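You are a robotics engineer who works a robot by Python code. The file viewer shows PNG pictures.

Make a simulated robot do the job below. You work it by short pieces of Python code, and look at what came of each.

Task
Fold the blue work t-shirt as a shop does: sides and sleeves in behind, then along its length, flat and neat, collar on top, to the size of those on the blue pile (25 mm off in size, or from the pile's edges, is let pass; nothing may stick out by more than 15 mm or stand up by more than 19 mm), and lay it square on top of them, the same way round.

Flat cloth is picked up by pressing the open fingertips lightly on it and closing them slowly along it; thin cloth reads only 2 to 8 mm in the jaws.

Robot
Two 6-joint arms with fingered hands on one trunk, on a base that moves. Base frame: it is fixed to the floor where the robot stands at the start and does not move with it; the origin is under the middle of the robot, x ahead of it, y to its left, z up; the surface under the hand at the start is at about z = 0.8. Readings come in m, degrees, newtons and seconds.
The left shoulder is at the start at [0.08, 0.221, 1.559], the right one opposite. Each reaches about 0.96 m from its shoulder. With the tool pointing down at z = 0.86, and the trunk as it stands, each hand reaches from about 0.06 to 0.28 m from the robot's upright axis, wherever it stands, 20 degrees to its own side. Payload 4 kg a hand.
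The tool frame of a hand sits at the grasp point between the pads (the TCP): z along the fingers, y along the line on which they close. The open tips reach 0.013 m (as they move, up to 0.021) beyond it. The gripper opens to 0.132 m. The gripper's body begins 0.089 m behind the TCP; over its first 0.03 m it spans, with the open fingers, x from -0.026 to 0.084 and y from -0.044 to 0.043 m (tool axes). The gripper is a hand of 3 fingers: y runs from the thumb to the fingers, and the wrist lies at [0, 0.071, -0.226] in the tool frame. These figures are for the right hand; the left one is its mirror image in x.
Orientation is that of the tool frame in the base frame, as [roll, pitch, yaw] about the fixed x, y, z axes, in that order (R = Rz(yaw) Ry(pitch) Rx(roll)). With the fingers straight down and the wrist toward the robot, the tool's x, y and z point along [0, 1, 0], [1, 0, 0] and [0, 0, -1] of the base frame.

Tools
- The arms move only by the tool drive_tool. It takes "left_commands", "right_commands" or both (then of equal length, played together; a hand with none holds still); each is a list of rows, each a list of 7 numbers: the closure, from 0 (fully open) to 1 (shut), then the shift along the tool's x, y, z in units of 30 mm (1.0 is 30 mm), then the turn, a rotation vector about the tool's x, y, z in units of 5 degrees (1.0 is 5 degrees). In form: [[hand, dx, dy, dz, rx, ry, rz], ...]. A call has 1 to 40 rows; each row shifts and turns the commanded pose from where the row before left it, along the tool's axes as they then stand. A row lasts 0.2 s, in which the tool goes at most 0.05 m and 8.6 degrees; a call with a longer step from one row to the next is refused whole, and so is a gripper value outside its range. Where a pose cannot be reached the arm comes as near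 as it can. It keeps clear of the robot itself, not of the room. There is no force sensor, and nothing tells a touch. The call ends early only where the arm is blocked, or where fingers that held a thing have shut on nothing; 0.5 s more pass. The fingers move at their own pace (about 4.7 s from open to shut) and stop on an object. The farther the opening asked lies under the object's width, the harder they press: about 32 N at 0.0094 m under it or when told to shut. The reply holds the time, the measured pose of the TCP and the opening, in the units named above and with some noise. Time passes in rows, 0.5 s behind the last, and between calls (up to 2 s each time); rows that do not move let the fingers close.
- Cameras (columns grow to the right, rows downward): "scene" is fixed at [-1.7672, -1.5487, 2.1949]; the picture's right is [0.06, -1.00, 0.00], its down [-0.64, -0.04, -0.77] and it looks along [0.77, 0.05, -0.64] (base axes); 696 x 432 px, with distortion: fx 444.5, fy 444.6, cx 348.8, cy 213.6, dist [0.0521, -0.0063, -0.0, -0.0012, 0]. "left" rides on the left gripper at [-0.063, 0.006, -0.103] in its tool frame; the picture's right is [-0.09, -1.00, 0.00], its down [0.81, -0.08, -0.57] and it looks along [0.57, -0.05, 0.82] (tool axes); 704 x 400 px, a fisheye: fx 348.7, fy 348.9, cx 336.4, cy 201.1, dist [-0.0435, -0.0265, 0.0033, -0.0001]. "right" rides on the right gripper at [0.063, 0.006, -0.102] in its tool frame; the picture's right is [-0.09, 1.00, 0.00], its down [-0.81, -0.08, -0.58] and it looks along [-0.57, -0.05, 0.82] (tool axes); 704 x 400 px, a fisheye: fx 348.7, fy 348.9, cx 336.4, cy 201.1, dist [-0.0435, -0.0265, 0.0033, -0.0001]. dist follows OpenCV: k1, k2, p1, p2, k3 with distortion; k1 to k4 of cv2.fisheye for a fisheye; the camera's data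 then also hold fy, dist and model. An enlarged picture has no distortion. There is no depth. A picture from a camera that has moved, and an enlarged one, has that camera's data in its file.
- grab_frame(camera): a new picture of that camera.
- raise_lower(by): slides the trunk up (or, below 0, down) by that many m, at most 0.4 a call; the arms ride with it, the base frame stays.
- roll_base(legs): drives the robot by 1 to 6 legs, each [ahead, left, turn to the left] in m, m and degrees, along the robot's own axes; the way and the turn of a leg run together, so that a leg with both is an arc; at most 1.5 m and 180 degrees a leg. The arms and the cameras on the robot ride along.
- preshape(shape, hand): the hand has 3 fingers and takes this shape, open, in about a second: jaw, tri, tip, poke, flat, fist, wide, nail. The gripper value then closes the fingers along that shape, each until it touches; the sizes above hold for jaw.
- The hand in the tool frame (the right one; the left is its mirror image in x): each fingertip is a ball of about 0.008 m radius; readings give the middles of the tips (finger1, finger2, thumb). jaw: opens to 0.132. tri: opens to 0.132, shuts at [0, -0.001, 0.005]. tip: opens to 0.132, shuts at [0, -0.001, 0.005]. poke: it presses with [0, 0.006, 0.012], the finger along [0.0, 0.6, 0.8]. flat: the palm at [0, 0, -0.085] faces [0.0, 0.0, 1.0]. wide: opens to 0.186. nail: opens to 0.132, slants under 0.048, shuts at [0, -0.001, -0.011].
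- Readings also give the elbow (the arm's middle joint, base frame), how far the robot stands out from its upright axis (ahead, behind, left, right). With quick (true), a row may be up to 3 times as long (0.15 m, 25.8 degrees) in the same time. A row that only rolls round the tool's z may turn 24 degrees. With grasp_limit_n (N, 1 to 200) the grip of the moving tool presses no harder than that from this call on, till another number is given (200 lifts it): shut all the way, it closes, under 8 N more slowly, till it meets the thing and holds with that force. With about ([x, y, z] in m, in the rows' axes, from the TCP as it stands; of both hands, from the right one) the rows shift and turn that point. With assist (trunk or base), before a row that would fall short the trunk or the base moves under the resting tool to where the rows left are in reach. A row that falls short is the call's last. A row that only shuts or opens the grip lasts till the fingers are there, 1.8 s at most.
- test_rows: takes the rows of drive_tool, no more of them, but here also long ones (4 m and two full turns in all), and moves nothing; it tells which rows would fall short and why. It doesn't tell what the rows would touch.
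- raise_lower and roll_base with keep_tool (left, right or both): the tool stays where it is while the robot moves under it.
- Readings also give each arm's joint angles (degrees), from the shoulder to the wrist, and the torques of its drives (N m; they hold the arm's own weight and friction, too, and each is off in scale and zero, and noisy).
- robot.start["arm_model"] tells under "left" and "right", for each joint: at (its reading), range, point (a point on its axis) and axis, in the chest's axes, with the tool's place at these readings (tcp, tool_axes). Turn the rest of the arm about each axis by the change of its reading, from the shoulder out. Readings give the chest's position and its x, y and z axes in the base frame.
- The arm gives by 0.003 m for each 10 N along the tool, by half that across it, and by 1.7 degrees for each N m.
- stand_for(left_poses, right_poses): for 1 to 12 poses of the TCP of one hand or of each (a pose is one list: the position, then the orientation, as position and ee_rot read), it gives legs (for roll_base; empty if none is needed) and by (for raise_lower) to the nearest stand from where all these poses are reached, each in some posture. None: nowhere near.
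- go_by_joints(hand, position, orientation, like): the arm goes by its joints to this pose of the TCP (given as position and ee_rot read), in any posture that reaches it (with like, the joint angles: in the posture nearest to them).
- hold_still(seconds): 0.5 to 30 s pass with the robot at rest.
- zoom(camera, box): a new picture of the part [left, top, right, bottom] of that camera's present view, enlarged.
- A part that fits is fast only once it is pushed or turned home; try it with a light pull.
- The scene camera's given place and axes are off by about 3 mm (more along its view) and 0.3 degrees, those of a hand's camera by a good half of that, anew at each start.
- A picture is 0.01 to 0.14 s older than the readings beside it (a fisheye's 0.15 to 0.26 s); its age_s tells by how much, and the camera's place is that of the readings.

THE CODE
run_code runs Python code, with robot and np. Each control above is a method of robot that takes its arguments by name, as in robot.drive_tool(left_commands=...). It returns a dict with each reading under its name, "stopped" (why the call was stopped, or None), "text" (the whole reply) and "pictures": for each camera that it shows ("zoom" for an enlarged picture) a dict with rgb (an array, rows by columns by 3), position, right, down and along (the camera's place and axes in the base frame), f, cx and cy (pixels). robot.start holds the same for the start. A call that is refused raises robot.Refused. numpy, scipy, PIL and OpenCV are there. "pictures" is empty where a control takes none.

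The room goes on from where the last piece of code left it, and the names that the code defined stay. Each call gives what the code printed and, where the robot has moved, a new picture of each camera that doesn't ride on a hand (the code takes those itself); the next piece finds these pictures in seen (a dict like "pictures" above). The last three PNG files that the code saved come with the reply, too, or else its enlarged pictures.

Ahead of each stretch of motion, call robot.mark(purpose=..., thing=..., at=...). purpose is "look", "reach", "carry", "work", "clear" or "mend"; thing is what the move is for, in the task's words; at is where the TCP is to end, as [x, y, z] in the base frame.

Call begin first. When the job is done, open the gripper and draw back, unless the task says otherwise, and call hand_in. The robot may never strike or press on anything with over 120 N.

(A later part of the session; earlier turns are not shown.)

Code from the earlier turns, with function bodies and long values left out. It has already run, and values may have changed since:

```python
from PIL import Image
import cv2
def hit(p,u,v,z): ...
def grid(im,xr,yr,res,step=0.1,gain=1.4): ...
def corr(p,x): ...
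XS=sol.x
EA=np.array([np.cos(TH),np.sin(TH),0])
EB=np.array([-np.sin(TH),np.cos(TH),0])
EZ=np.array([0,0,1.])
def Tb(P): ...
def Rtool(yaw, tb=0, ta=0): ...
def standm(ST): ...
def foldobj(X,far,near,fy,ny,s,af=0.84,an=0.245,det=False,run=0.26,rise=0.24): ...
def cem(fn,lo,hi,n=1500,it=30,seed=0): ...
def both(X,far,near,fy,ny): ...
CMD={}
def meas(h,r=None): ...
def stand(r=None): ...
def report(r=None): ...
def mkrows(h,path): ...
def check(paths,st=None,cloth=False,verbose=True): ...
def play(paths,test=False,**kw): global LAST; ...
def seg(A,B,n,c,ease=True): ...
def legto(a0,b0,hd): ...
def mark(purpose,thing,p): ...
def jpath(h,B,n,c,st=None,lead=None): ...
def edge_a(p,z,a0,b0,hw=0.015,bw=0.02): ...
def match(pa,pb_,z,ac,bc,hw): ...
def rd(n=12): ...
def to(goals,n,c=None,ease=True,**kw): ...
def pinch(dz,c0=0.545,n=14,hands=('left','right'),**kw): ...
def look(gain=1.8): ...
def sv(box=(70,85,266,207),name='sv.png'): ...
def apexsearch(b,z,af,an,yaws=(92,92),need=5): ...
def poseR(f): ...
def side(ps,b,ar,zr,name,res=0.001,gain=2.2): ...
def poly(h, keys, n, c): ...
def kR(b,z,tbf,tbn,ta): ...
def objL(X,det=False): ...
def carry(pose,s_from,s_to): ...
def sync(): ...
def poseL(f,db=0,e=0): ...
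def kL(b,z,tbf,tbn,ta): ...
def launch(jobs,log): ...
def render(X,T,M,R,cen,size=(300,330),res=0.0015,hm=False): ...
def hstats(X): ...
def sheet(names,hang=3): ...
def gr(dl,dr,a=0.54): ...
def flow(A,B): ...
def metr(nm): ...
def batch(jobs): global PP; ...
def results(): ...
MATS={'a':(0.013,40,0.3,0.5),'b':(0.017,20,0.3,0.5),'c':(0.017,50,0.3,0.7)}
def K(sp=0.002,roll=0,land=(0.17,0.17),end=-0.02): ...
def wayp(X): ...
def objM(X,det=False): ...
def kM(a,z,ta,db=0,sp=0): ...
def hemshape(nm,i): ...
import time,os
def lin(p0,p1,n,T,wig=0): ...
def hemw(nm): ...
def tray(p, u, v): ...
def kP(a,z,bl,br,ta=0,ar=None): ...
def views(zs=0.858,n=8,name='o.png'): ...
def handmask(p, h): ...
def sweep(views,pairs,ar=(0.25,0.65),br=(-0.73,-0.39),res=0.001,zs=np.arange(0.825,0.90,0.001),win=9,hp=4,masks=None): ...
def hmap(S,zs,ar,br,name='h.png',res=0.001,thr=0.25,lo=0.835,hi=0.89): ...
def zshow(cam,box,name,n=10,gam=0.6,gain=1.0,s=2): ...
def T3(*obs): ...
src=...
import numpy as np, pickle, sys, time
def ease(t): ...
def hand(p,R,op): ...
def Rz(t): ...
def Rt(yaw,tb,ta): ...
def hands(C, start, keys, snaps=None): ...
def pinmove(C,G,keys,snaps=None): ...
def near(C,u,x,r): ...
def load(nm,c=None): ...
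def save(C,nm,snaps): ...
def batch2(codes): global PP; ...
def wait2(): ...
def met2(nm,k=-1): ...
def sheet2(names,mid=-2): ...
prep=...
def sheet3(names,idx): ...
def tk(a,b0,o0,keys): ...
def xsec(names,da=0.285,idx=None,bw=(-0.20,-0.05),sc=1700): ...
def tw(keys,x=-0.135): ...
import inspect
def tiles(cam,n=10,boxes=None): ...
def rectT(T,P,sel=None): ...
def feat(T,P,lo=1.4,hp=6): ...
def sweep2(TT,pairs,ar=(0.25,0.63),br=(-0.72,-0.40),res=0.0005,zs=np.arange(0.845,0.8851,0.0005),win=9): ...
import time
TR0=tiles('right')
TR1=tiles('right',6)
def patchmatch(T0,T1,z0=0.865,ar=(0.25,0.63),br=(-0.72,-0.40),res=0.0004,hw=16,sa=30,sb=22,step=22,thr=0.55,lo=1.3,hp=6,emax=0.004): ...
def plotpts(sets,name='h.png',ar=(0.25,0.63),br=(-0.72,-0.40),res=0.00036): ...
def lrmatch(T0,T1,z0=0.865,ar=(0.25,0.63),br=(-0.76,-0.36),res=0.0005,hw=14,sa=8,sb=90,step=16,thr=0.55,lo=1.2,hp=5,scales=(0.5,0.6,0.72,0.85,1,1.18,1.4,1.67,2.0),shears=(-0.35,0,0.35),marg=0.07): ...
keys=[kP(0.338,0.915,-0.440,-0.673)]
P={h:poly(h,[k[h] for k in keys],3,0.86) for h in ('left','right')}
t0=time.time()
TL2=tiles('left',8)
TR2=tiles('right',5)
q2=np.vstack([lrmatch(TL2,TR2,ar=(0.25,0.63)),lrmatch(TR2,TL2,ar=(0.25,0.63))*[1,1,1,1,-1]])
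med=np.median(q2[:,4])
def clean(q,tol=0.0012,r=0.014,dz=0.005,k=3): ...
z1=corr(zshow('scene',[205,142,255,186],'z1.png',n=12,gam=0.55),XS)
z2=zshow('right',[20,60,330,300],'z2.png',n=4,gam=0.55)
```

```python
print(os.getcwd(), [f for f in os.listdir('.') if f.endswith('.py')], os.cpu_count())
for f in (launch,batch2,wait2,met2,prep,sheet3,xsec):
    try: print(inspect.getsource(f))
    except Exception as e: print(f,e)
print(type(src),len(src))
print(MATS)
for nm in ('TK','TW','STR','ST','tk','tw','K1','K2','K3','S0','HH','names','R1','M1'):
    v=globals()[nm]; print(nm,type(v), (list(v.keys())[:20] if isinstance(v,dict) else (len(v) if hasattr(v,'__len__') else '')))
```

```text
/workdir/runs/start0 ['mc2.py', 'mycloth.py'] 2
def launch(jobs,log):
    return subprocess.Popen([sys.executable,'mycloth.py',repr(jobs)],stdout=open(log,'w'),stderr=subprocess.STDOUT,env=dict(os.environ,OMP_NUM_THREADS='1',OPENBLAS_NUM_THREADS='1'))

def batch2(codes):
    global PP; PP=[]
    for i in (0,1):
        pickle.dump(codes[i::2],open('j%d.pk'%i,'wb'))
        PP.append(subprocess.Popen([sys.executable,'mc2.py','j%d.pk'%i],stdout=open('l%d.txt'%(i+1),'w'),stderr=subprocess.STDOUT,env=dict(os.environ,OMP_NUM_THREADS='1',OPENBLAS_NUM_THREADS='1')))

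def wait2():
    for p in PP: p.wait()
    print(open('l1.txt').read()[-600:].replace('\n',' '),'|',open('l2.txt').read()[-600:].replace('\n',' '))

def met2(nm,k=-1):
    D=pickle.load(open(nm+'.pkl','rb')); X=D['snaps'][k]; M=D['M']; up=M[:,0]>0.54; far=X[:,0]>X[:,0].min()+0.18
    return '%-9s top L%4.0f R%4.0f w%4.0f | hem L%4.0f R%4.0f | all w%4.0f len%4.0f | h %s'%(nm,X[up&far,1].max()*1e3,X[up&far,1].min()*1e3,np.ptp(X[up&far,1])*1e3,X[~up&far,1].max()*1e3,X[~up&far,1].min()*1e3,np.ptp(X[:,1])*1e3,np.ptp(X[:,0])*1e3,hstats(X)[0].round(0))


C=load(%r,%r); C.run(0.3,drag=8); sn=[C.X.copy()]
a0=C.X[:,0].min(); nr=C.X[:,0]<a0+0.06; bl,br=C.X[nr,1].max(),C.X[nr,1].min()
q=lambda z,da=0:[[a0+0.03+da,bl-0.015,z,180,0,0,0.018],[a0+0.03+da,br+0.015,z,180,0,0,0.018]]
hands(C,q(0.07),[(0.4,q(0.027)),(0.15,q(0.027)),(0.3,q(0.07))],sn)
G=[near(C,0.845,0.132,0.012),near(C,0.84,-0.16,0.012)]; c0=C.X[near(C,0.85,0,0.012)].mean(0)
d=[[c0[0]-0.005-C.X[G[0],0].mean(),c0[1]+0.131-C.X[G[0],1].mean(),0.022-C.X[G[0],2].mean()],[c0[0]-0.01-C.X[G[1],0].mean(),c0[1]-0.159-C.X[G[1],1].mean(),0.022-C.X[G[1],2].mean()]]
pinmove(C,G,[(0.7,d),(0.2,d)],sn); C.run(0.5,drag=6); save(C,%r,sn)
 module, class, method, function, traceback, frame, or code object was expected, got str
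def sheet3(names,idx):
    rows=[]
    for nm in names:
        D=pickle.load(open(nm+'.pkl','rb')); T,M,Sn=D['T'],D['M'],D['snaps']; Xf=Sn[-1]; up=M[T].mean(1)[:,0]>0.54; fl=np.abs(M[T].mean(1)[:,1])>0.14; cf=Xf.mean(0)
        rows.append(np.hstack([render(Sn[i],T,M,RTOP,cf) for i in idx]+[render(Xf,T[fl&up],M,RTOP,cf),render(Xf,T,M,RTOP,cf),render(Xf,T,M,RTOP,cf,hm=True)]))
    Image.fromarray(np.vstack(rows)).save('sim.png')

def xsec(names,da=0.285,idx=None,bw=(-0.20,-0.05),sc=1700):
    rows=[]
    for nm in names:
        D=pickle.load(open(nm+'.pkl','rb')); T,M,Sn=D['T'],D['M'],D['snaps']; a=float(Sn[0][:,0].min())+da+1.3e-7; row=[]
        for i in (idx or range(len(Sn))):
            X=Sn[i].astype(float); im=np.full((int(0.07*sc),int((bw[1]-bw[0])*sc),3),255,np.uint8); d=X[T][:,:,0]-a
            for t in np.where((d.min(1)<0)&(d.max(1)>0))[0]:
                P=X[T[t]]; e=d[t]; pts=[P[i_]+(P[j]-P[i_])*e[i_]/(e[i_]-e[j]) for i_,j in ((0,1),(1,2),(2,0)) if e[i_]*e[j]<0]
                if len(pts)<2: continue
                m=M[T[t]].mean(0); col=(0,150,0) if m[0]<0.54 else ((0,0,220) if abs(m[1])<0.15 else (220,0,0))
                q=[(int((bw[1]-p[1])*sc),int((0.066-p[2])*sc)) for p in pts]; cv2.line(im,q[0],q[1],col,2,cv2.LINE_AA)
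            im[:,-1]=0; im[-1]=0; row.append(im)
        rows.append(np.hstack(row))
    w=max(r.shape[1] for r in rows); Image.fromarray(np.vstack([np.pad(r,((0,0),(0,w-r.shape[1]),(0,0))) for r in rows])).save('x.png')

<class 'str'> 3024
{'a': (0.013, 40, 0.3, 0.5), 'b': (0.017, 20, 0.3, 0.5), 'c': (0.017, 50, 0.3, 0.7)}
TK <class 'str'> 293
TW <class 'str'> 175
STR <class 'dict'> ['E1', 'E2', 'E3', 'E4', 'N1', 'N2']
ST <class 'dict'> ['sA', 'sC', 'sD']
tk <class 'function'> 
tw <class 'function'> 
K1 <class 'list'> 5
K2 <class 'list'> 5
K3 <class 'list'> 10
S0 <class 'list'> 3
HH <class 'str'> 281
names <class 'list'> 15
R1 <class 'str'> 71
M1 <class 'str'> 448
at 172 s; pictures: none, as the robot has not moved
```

```python
keys=[kP(0.42,0.922,-0.440,-0.676),kP(0.505,0.915,-0.440,-0.678)]
P={h:poly(h,[k[h] for k in keys],6,0.86) for h in ('left','right')}
m,G=check(P)
mark('mend','blue work t-shirt',[0.505,-0.678,0.915])
r=play(P)
TL3=tiles('left',8); TR3=tiles('right',5)
q3=np.vstack([lrmatch(TL3,TR3),lrmatch(TR3,TL3)*[1,1,1,1,-1]])
V=views(n=4)
plotpts([clean(q3)])
```

```text
margin [18. 16. 13. 11. 10.  9.]
left jm [18. 16. 13. 11. 10.  9.] 
  q_end [ -14.    5.    0.   85.  -11.  -51. -163.]
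right jm [23. 20. 16. 14. 13. 12.] 
  q_end [ -14.    4.    0.   86.  -13.  -52. -160.]
t 174.1 stopped None stand [-0.041 -0.566  1.     1.55 ]
left [ 0.5053 -0.4398  0.9159] err mm [0.3 0.2 0.9] deg [0.  0.1 0. ] open 0.019 tipz [0.9116 0.9114 0.9122] q [-14.3, 4.8, 0.0, 85.3, -10.9, -51.3, -162.9] tq [-0.46, 11.24, -0.88, 5.89, -0.6, 0.66, -0.06]
right [ 0.5051 -0.677   0.9154] err mm [0.1 1.  0.4] deg [0.1 0.1 0. ] open 0.0178 tipz [0.9112 0.9092 0.9112] q [-14.6, 4.2, 0.0, 86.0, -12.7, -51.9, -159.9] tq [-0.09, 10.34, 0.94, 6.37, -0.3, 0.55, -0.05]
at 174 s; pictures: scene, hands.png, sv.png, h.png
```

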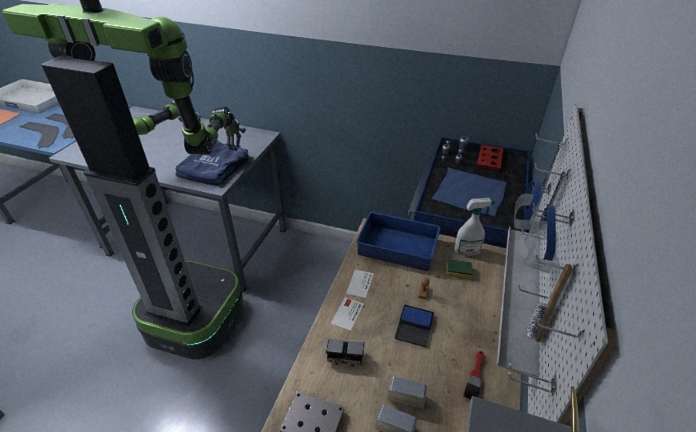

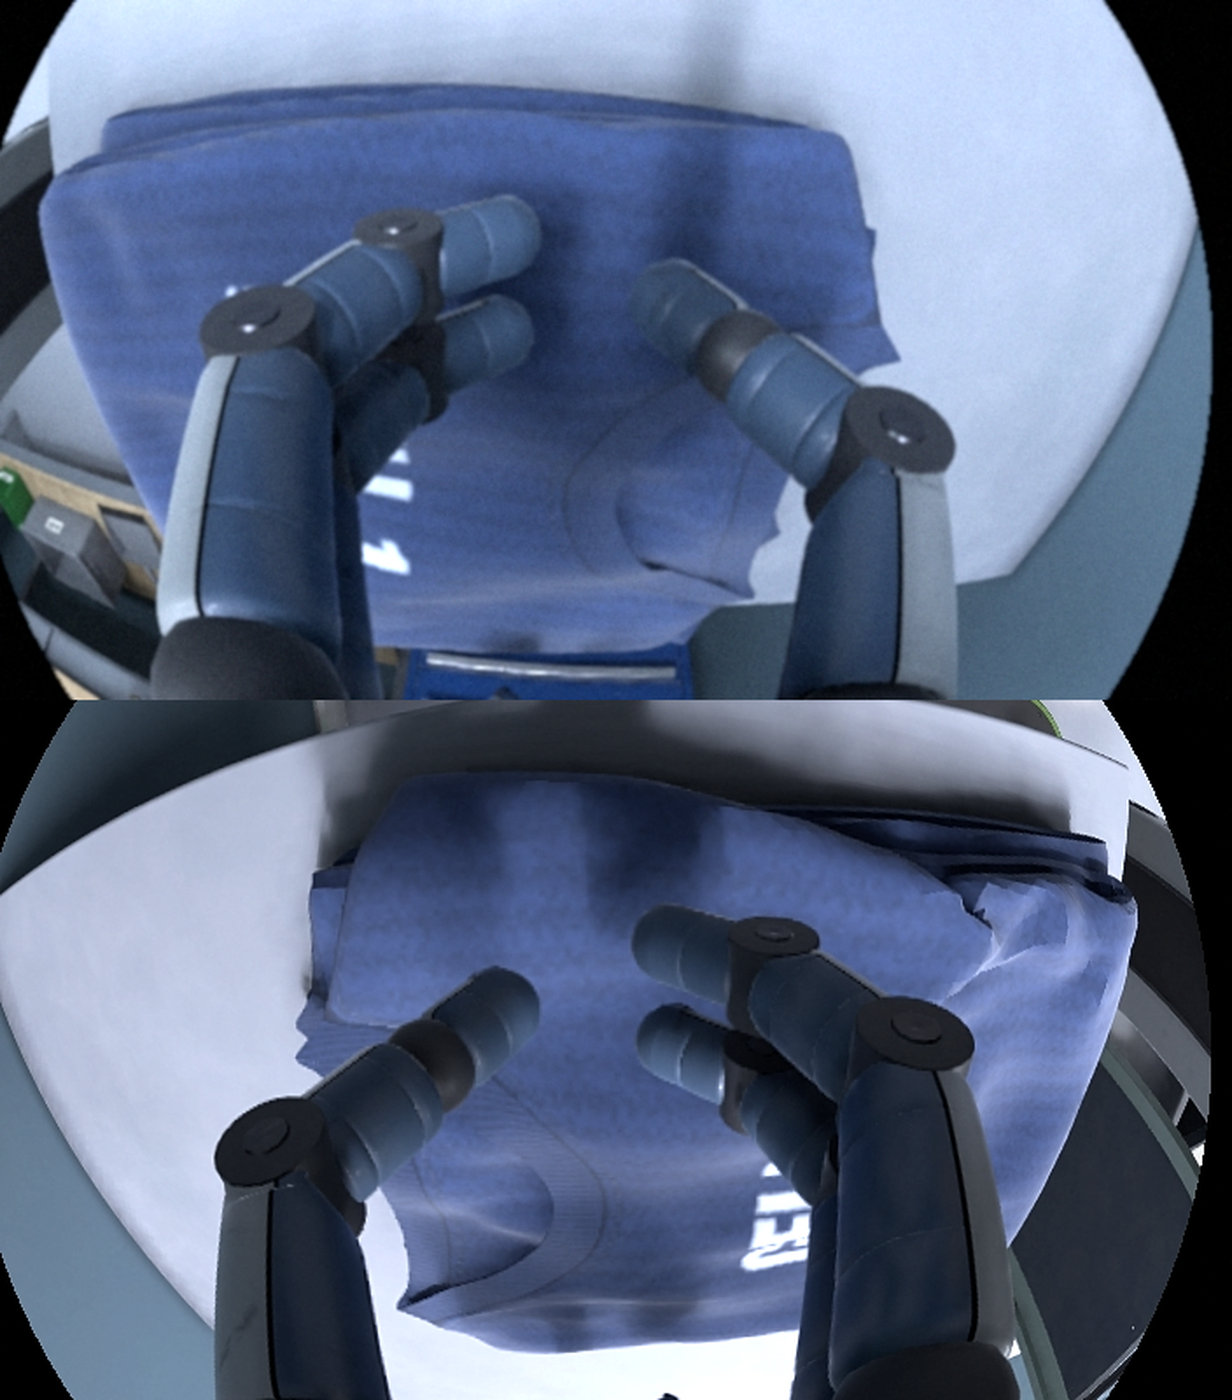

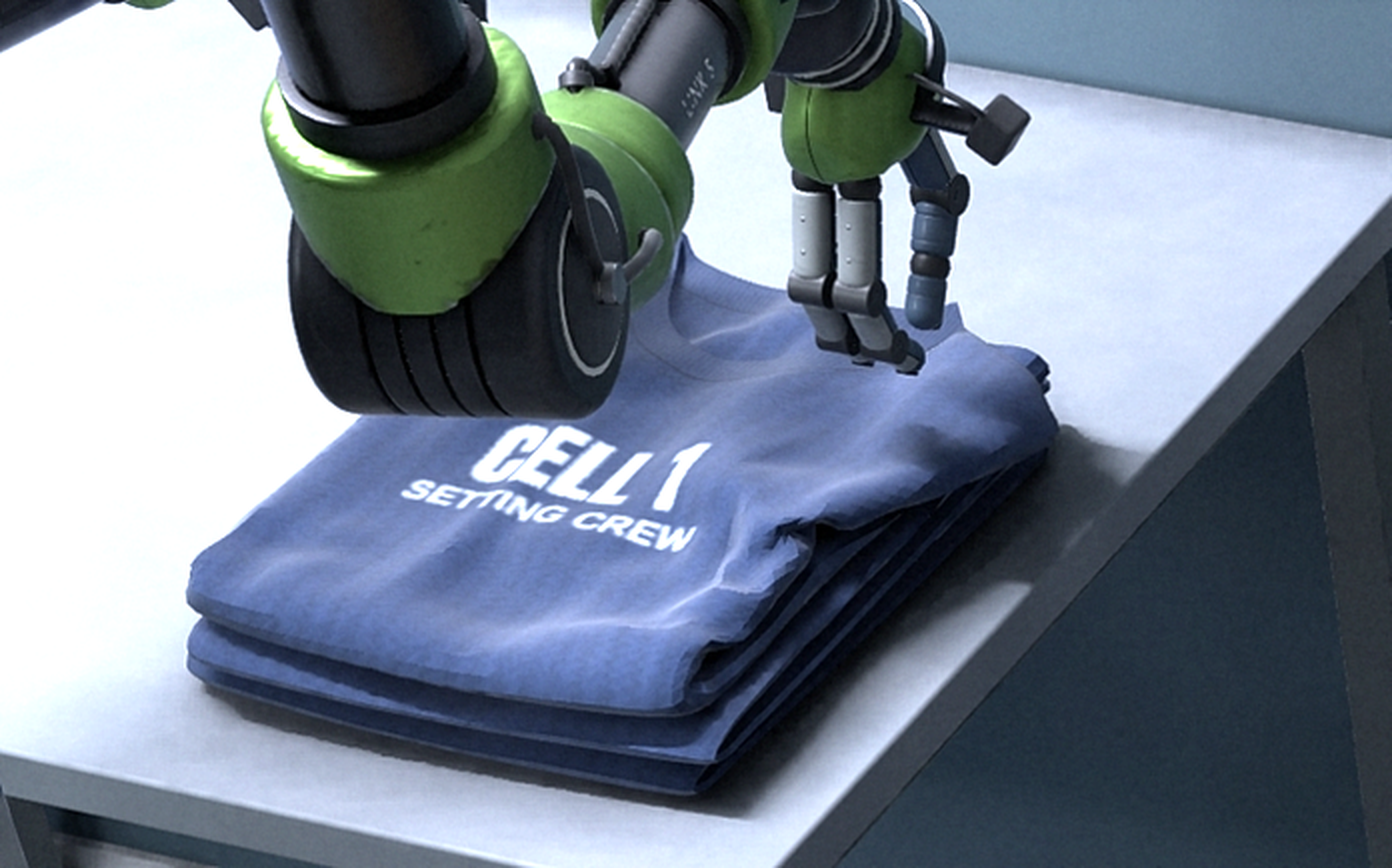

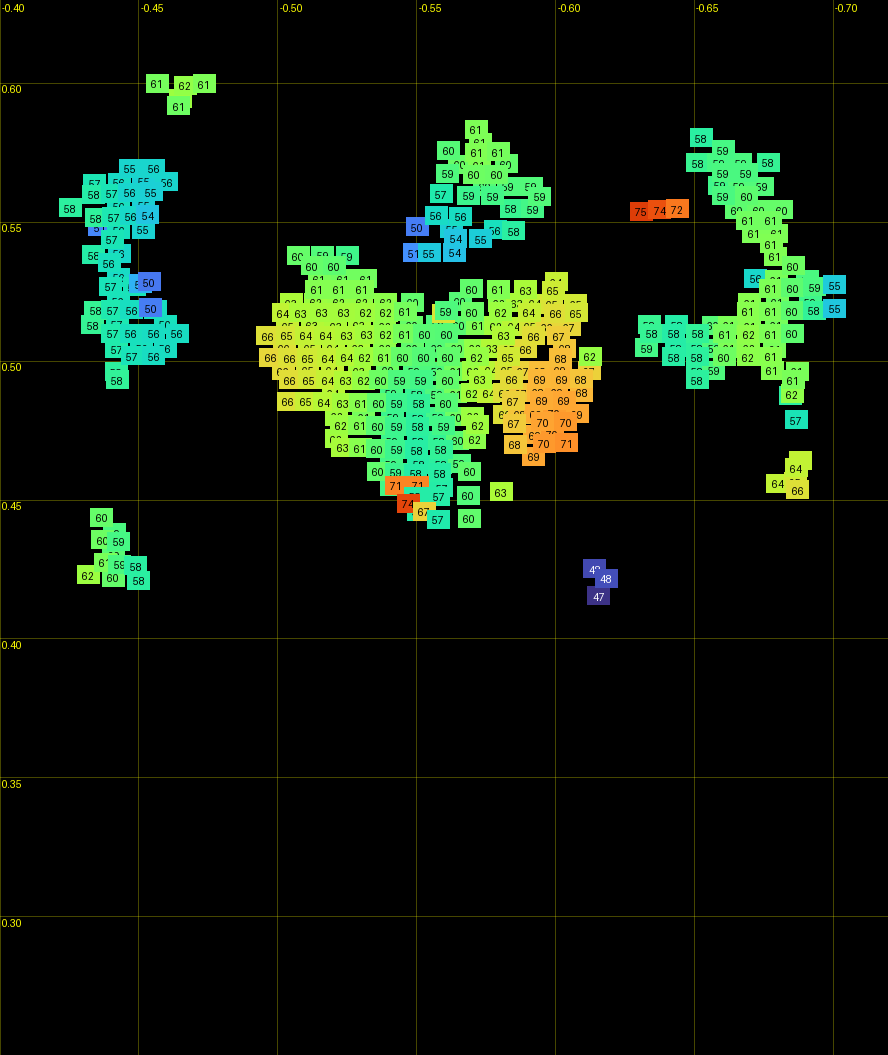

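```python
def rgbT(T,z,ar,br,res):
    xs=np.arange(ar[1],ar[0],-res); ys=np.arange(br[1],br[0],-res); A,B=np.meshgrid(xs,ys,indexing='ij'); P=A[...,None]*EA+B[...,None]*EB+z*EZ
    ims,sc=rectT(T,P); k=sc.argmax(0); g=np.take_along_axis(ims,k[None],0)[0]; g=np.exp(g); g=np.clip((g/np.percentile(g,60)/1.7)**0.7*255,0,255).astype(np.uint8); g[sc.max(0)<0]=0
    return np.array(grid(np.dstack([g]*3),ar,br,res,0.02,1.0))
ar_,br_=(0.26,0.64),(-0.745,-0.58)
Image.fromarray(np.hstack([rgbT(T,0.86,ar_,br_,0.00036) for T in (TR0,TR1,TR2,TR3)])).save('cmp.png')
# displacement of the weave, before -> after
def flowT(T0,T1,z0=0.861,ar=(0.28,0.63),br=(-0.73,-0.40),res=0.0005,hw=18,S=90,step=24,angs=np.arange(-20,21,4),thr=0.5):
    xs=np.arange(ar[1],ar[0],-res); ys=np.arange(br[1],br[0],-res); A,B=np.meshgrid(xs,ys,indexing='ij'); P=A[...,None]*EA+B[...,None]*EB+z0*EZ
    F0=feat(T0,P,1.2,5).astype(np.float32); F1=np.pad(feat(T1,P,1.2,5).astype(np.float32),hw+S); I,J=np.mgrid[-hw:hw+1,-hw:hw+1].astype(np.float32); out=[]
    for i in range(hw,len(xs)-hw,step):
        for j in range(hw,len(ys)-hw,step):
            if F0[i-hw:i+hw+1,j-hw:j+hw+1].std()<0.3: continue
            s=F1[i:i+2*(hw+S)+1,j:j+2*(hw+S)+1]; best=(0,)
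            for an in np.radians(angs):
                t=cv2.remap(F0,(j+J*np.cos(an)-I*np.sin(an)).astype(np.float32),(i+I*np.cos(an)+J*np.sin(an)).astype(np.float32),cv2.INTER_LINEAR)
                Q=cv2.matchTemplate(s,t,cv2.TM_CCOEFF_NORMED); k=np.unravel_index(Q.argmax(),Q.shape)
                if Q[k]>best[0]: best=(Q[k],k,np.degrees(an))
            if best[0]>thr: out.append([xs[i],ys[j],-(best[1][0]-S)*res,-(best[1][1]-S)*res,best[2],best[0]])
    return np.array(out)
fw=flowT(TR3,TR0,br=(-0.73,-0.60))
print(np.round(fw[fw[:,5]>0.55],3))
```

```text
[[  0.621  -0.621  -0.028   0.01    0.      0.922]
 [  0.621  -0.633  -0.008  -0.015   8.      0.594]
 [  0.621  -0.657  -0.01    0.      4.      0.628]
 ...
 [  0.297  -0.693  -0.041   0.034 -12.      1.   ]
 [  0.297  -0.705  -0.016  -0.      0.      0.69 ]
 [  0.297  -0.717  -0.034   0.041  -8.      0.892]]
at 174 s; pictures: cmp.png
```

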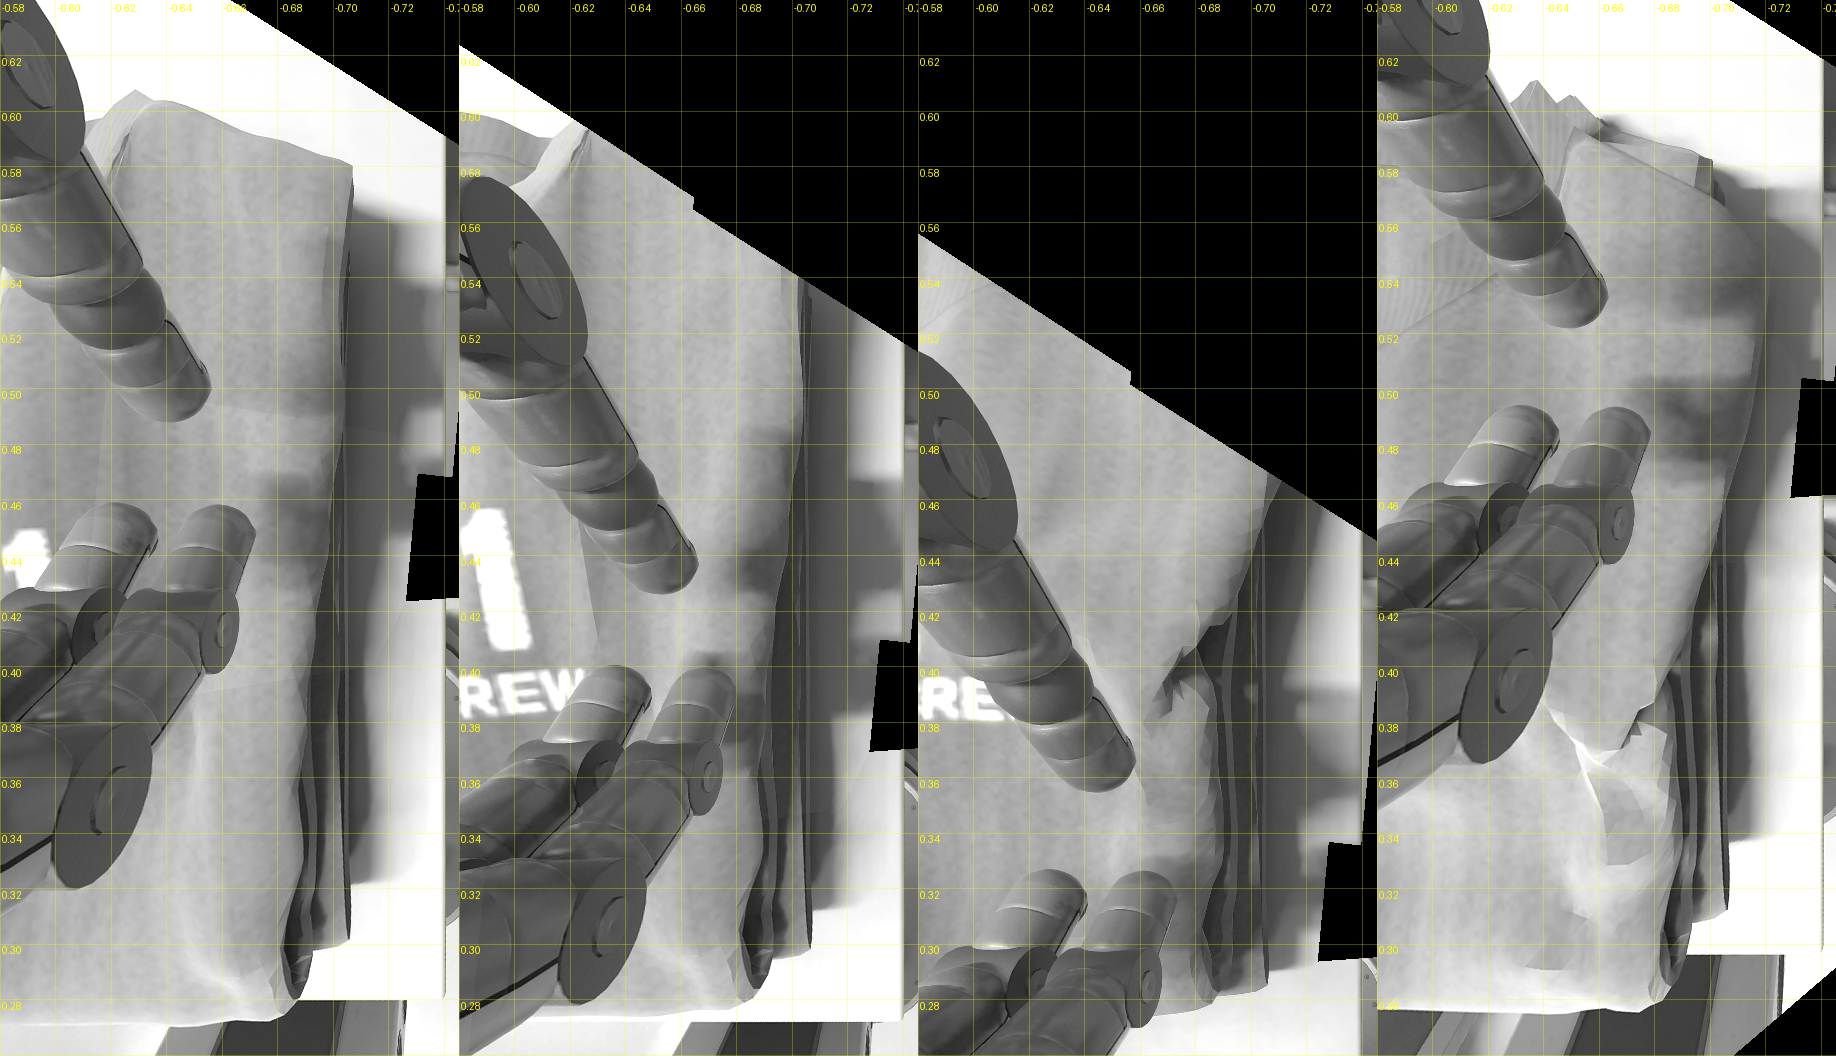

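```python
s=fw[(fw[:,0]>0.40)&(fw[:,0]<0.59)&(fw[:,1]<-0.645)&(fw[:,1]>-0.71)&(fw[:,2]>0.005)&(np.abs(fw[:,4])>3)]
for x in s: print('%.3f %.3f  d %5.1f %5.1f ang %4.0f c %.2f'%(x[0],x[1],x[2]*1e3,x[3]*1e3,x[4],x[5]))
```

```text
0.585 -0.693  d  16.0  45.0 ang    4 c 0.75
0.585 -0.705  d  14.0  38.5 ang    8 c 0.76
0.573 -0.657  d  17.0  19.5 ang    4 c 0.72
0.573 -0.669  d  16.5  20.5 ang   -4 c 0.59
0.573 -0.705  d   7.0  10.5 ang   16 c 0.68
0.561 -0.669  d  17.0  19.0 ang   12 c 0.67
0.561 -0.693  d  14.5  13.0 ang   -8 c 0.52
0.549 -0.669  d  16.0  15.5 ang   12 c 0.70
0.549 -0.693  d  24.0  23.0 ang   16 c 0.65
0.549 -0.705  d  27.0  24.0 ang   12 c 0.72
0.537 -0.681  d  16.5  26.5 ang    4 c 0.58
0.525 -0.681  d  18.5  14.5 ang    8 c 0.62
0.513 -0.669  d  18.0  12.5 ang    8 c 0.62
0.513 -0.681  d  19.5  14.0 ang    8 c 0.55
0.465 -0.693  d  23.5  44.5 ang   20 c 0.56
0.429 -0.693  d  33.5 -45.0 ang  -16 c 1.00
0.429 -0.705  d  32.0 -33.5 ang  -20 c 1.00
0.417 -0.693  d  23.5 -42.5 ang  -20 c 1.00
0.405 -0.693  d  25.5 -41.5 ang  -20 c 1.00
0.405 -0.705  d  22.5 -29.0 ang   -4 c 0.99
at 174 s; pictures: none, as the robot has not moved
```

```python
Rv=Rtool(180,0,0)
k1=[([0.512,-0.679,0.880],Rtool(176,0,0)),([0.513,-0.679,0.861],Rtool(176,0,0))]
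P1={'right':poly('right',k1,5,0.86)}
sv_=dict(CMD); CMD['right']=(P1['right'][-1][0],P1['right'][-1][1])
P2={'right':poly('right',[([0.535,-0.667,0.861],Rtool(185,0,0))],6,0.86)}
CMD.update(sv_)
P={'right':P1['right']+[P1['right'][-1]]+P2['right']}
m,G=check(P)
r=play(P,test=True)
```

```text
margin [9. 9. 9. 9. 9. 9. 9. 9. 9. 9. 9. 7.]
left jm [9. 9. 9. 9. 9. 9. 9. 9. 9. 9. 9. 9.] 
  q_end [ -14.    5.    0.   85.  -11.  -51. -163.]
right jm [13. 16. 19. 20. 21. 21. 19. 17. 14. 11.  9.  7.] 
  q_end [ -14.   11.    0.   68.  -10.  -40. -165.]
every row is in reach
right fingertips at the last pose, as now bent (base frame): [[0.327, -0.79, 0.856], [0.331, -0.767, 0.855], [0.365, -0.785, 0.857]]
at 174 s; pictures: scene
```

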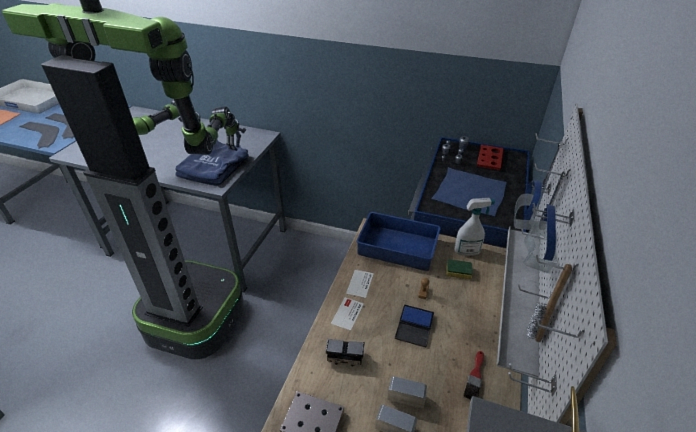

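```python
k1=[([0.512,-0.679,0.880],Rtool(171,0,0)),([0.513,-0.679,0.861],Rtool(171,0,0))]
P1={'right':poly('right',k1,5,0.86)}
sv_=dict(CMD); CMD['right']=(P1['right'][-1][0],P1['right'][-1][1])
P2={'right':poly('right',[([0.535,-0.667,0.861],Rtool(180,0,0))],6,0.86)}
CMD.update(sv_)
P={'right':P1['right']+[P1['right'][-1]]+P2['right']}
m,G=check(P,verbose=False); print(m.min())
mark('mend','blue work t-shirt',[0.535,-0.667,0.861])
r=play(P)
V=views(n=4)
```

```text
9.389317914501959
t 177.1 stopped None stand [-0.041 -0.566  1.     1.55 ]
left [ 0.5058 -0.44    0.9157] err mm [ 0.8 -0.   0.7] deg [-0. -0.  0.] open 0.019 tipz [0.9114 0.9112 0.912 ] q [-14.3, 4.9, 0.0, 85.1, -10.9, -51.2, -162.9] tq [-0.35, 11.16, -0.65, 5.83, -0.49, 0.68, -0.15]
right [ 0.5348 -0.6659  0.862 ] err mm [-0.2  1.1  1. ] deg [-0.   0.3  0.1] open 0.0185 tipz [0.8579 0.8572 0.8581] q [-15.0, 11.4, 0.0, 67.8, -15.5, -41.5, -155.9] tq [-0.14, 13.66, 1.04, 5.74, 0.01, 0.77, 0.1]
at 177 s; pictures: scene, o.png, hands.png, sv.png
```

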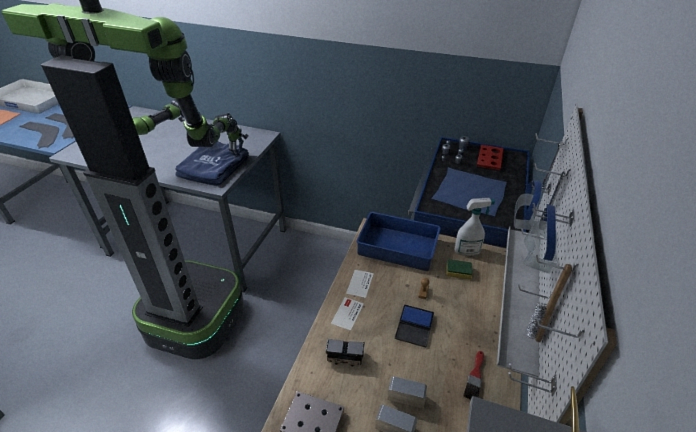

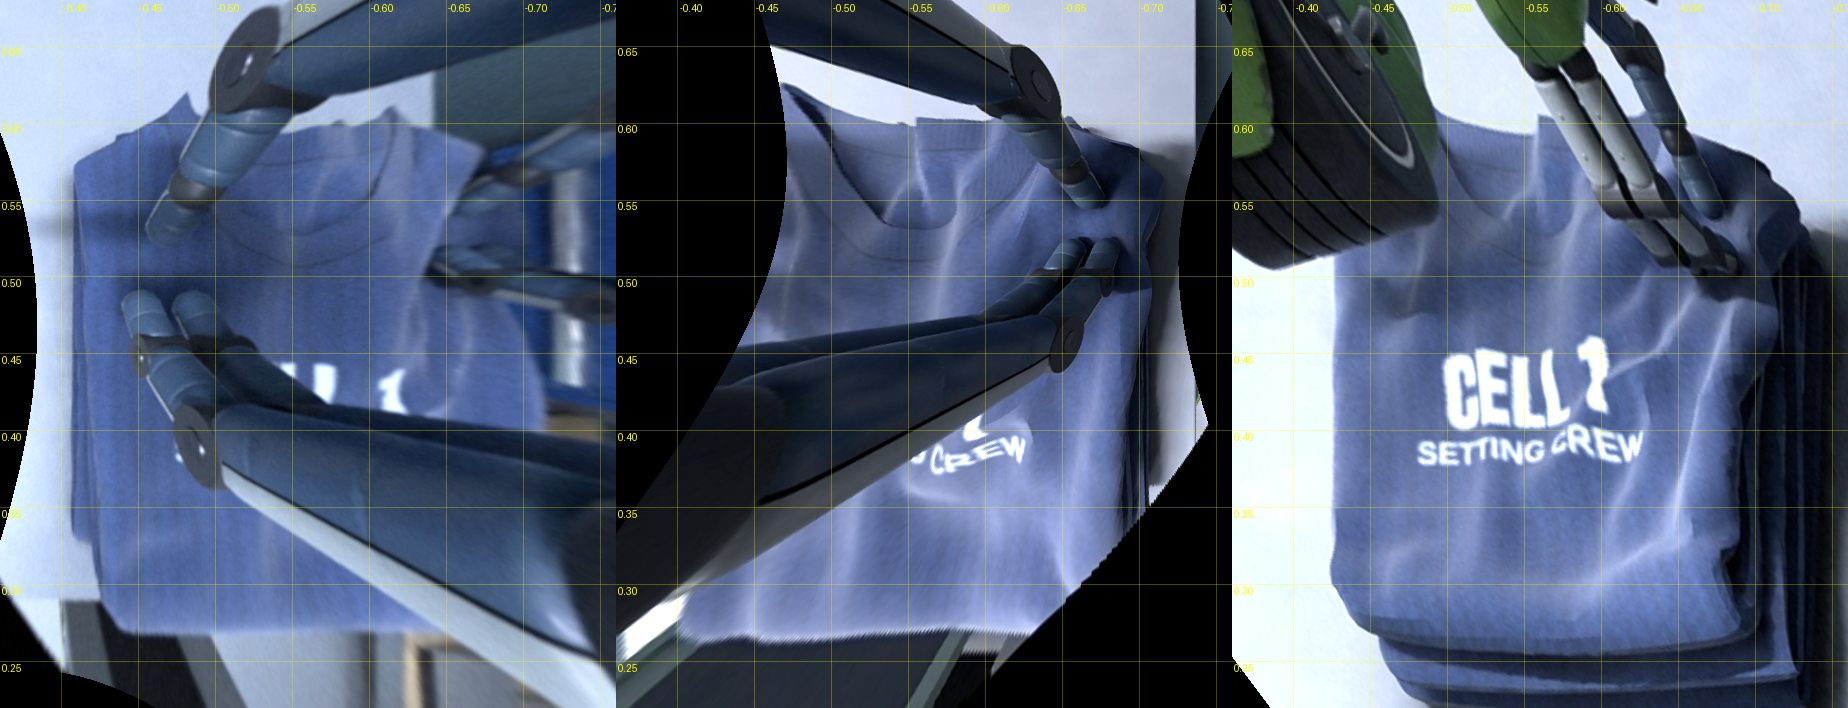

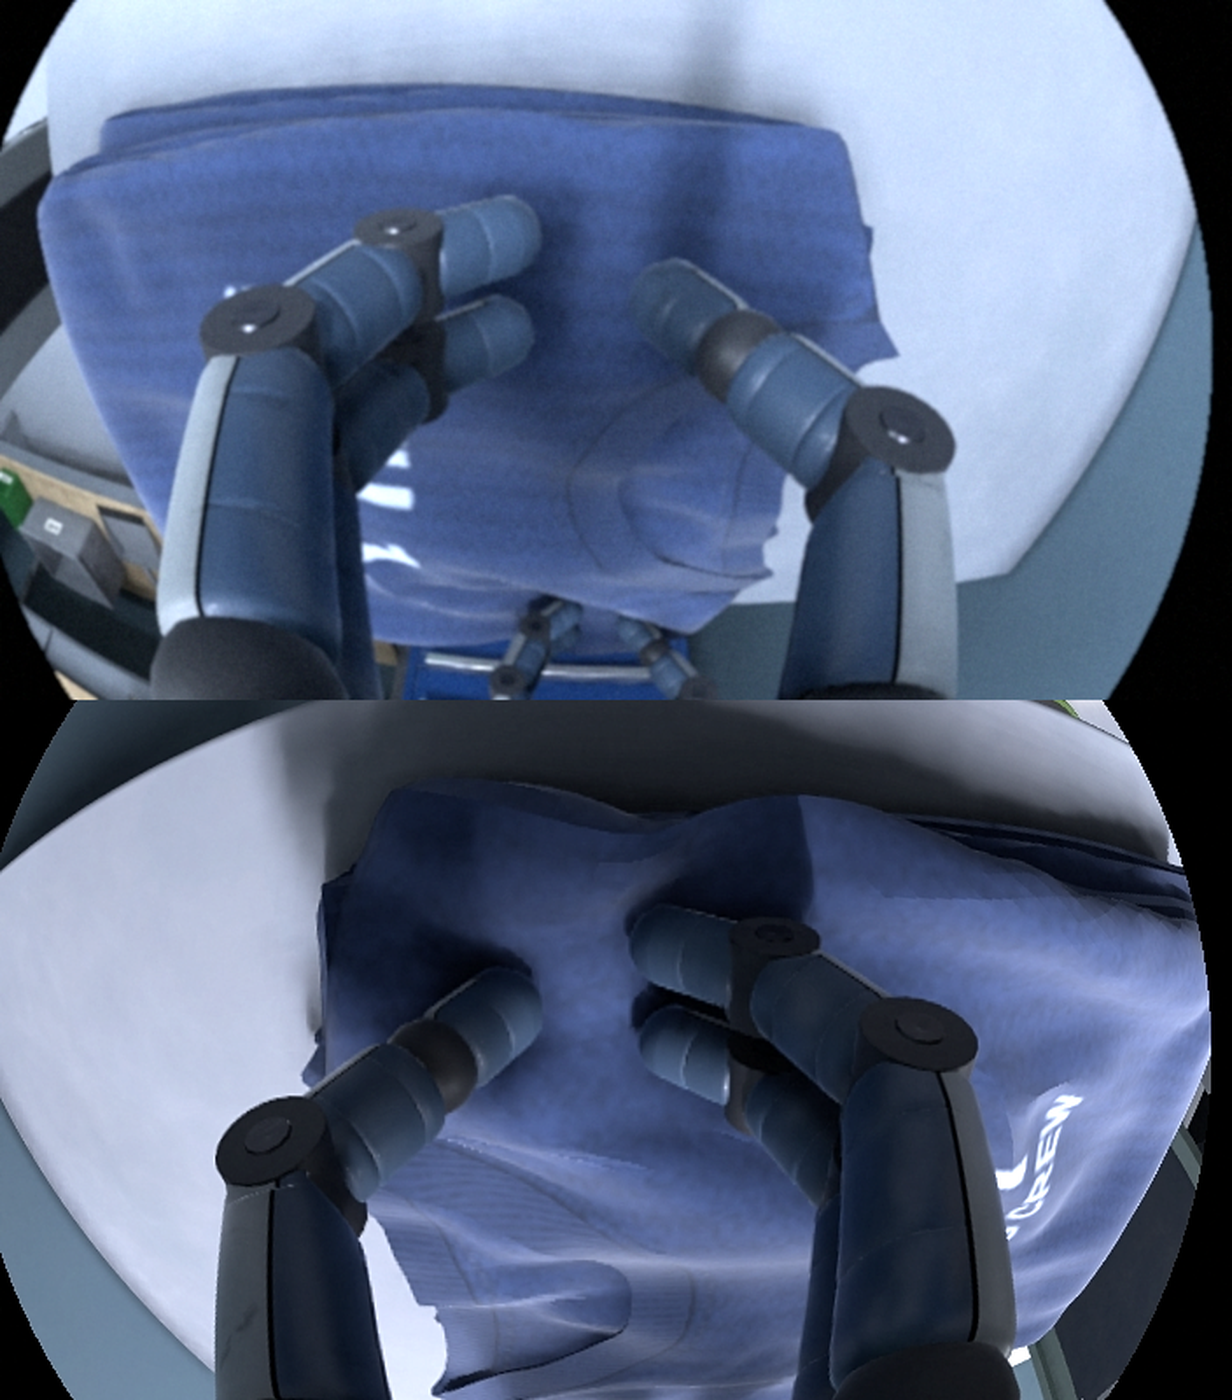

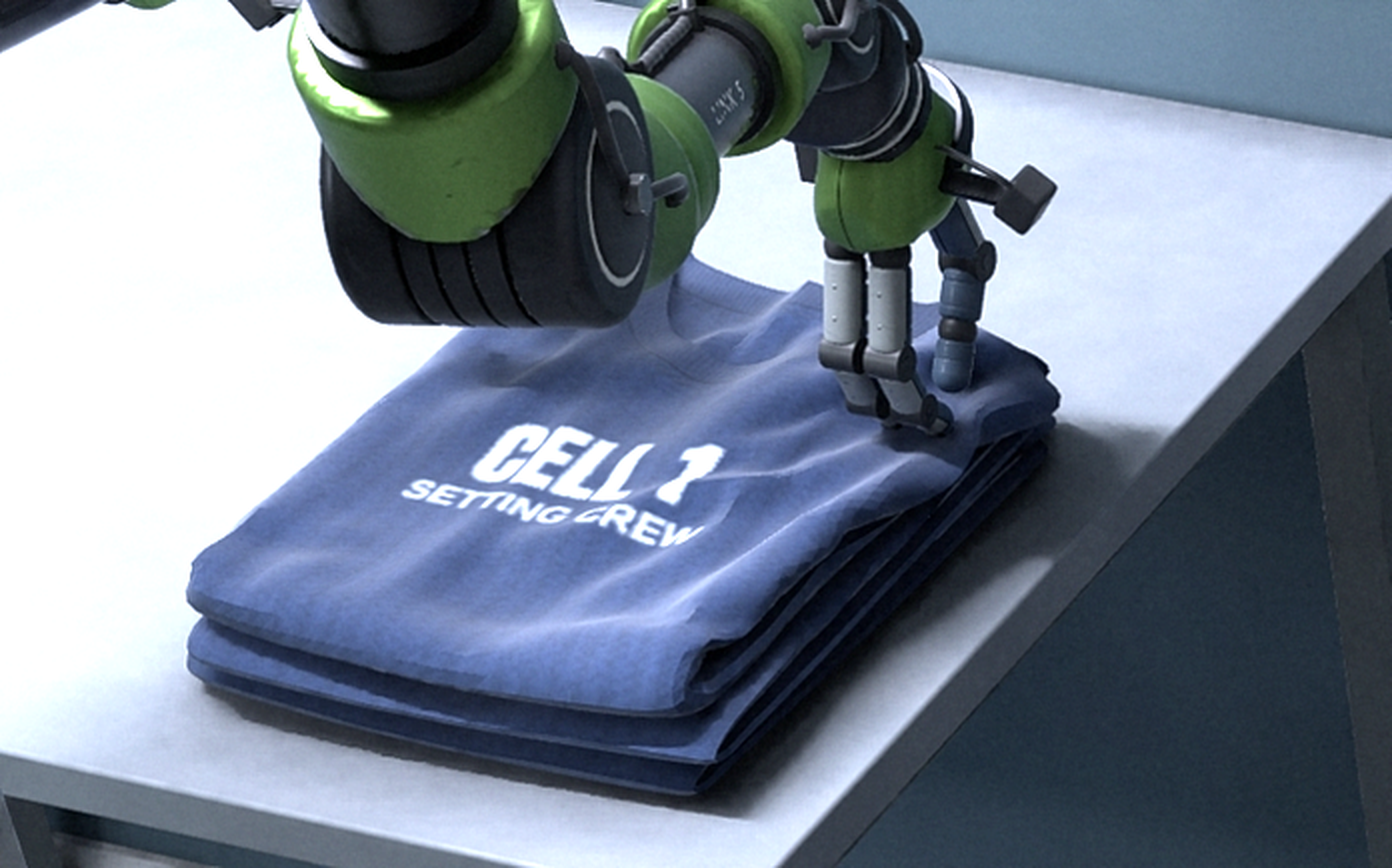

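```python
z1=corr(zshow('scene',[205,142,255,186],'z1.png',n=12,gam=0.55),XS)
z2=zshow('right',[150,10,400,230],'z2.png',n=5,gam=0.5)
z3=zshow('right',[330,20,690,300],'z3.png',n=5,gam=0.55)
```

```text
at 177 s; pictures: z1.png, z2.png, z3.png
```

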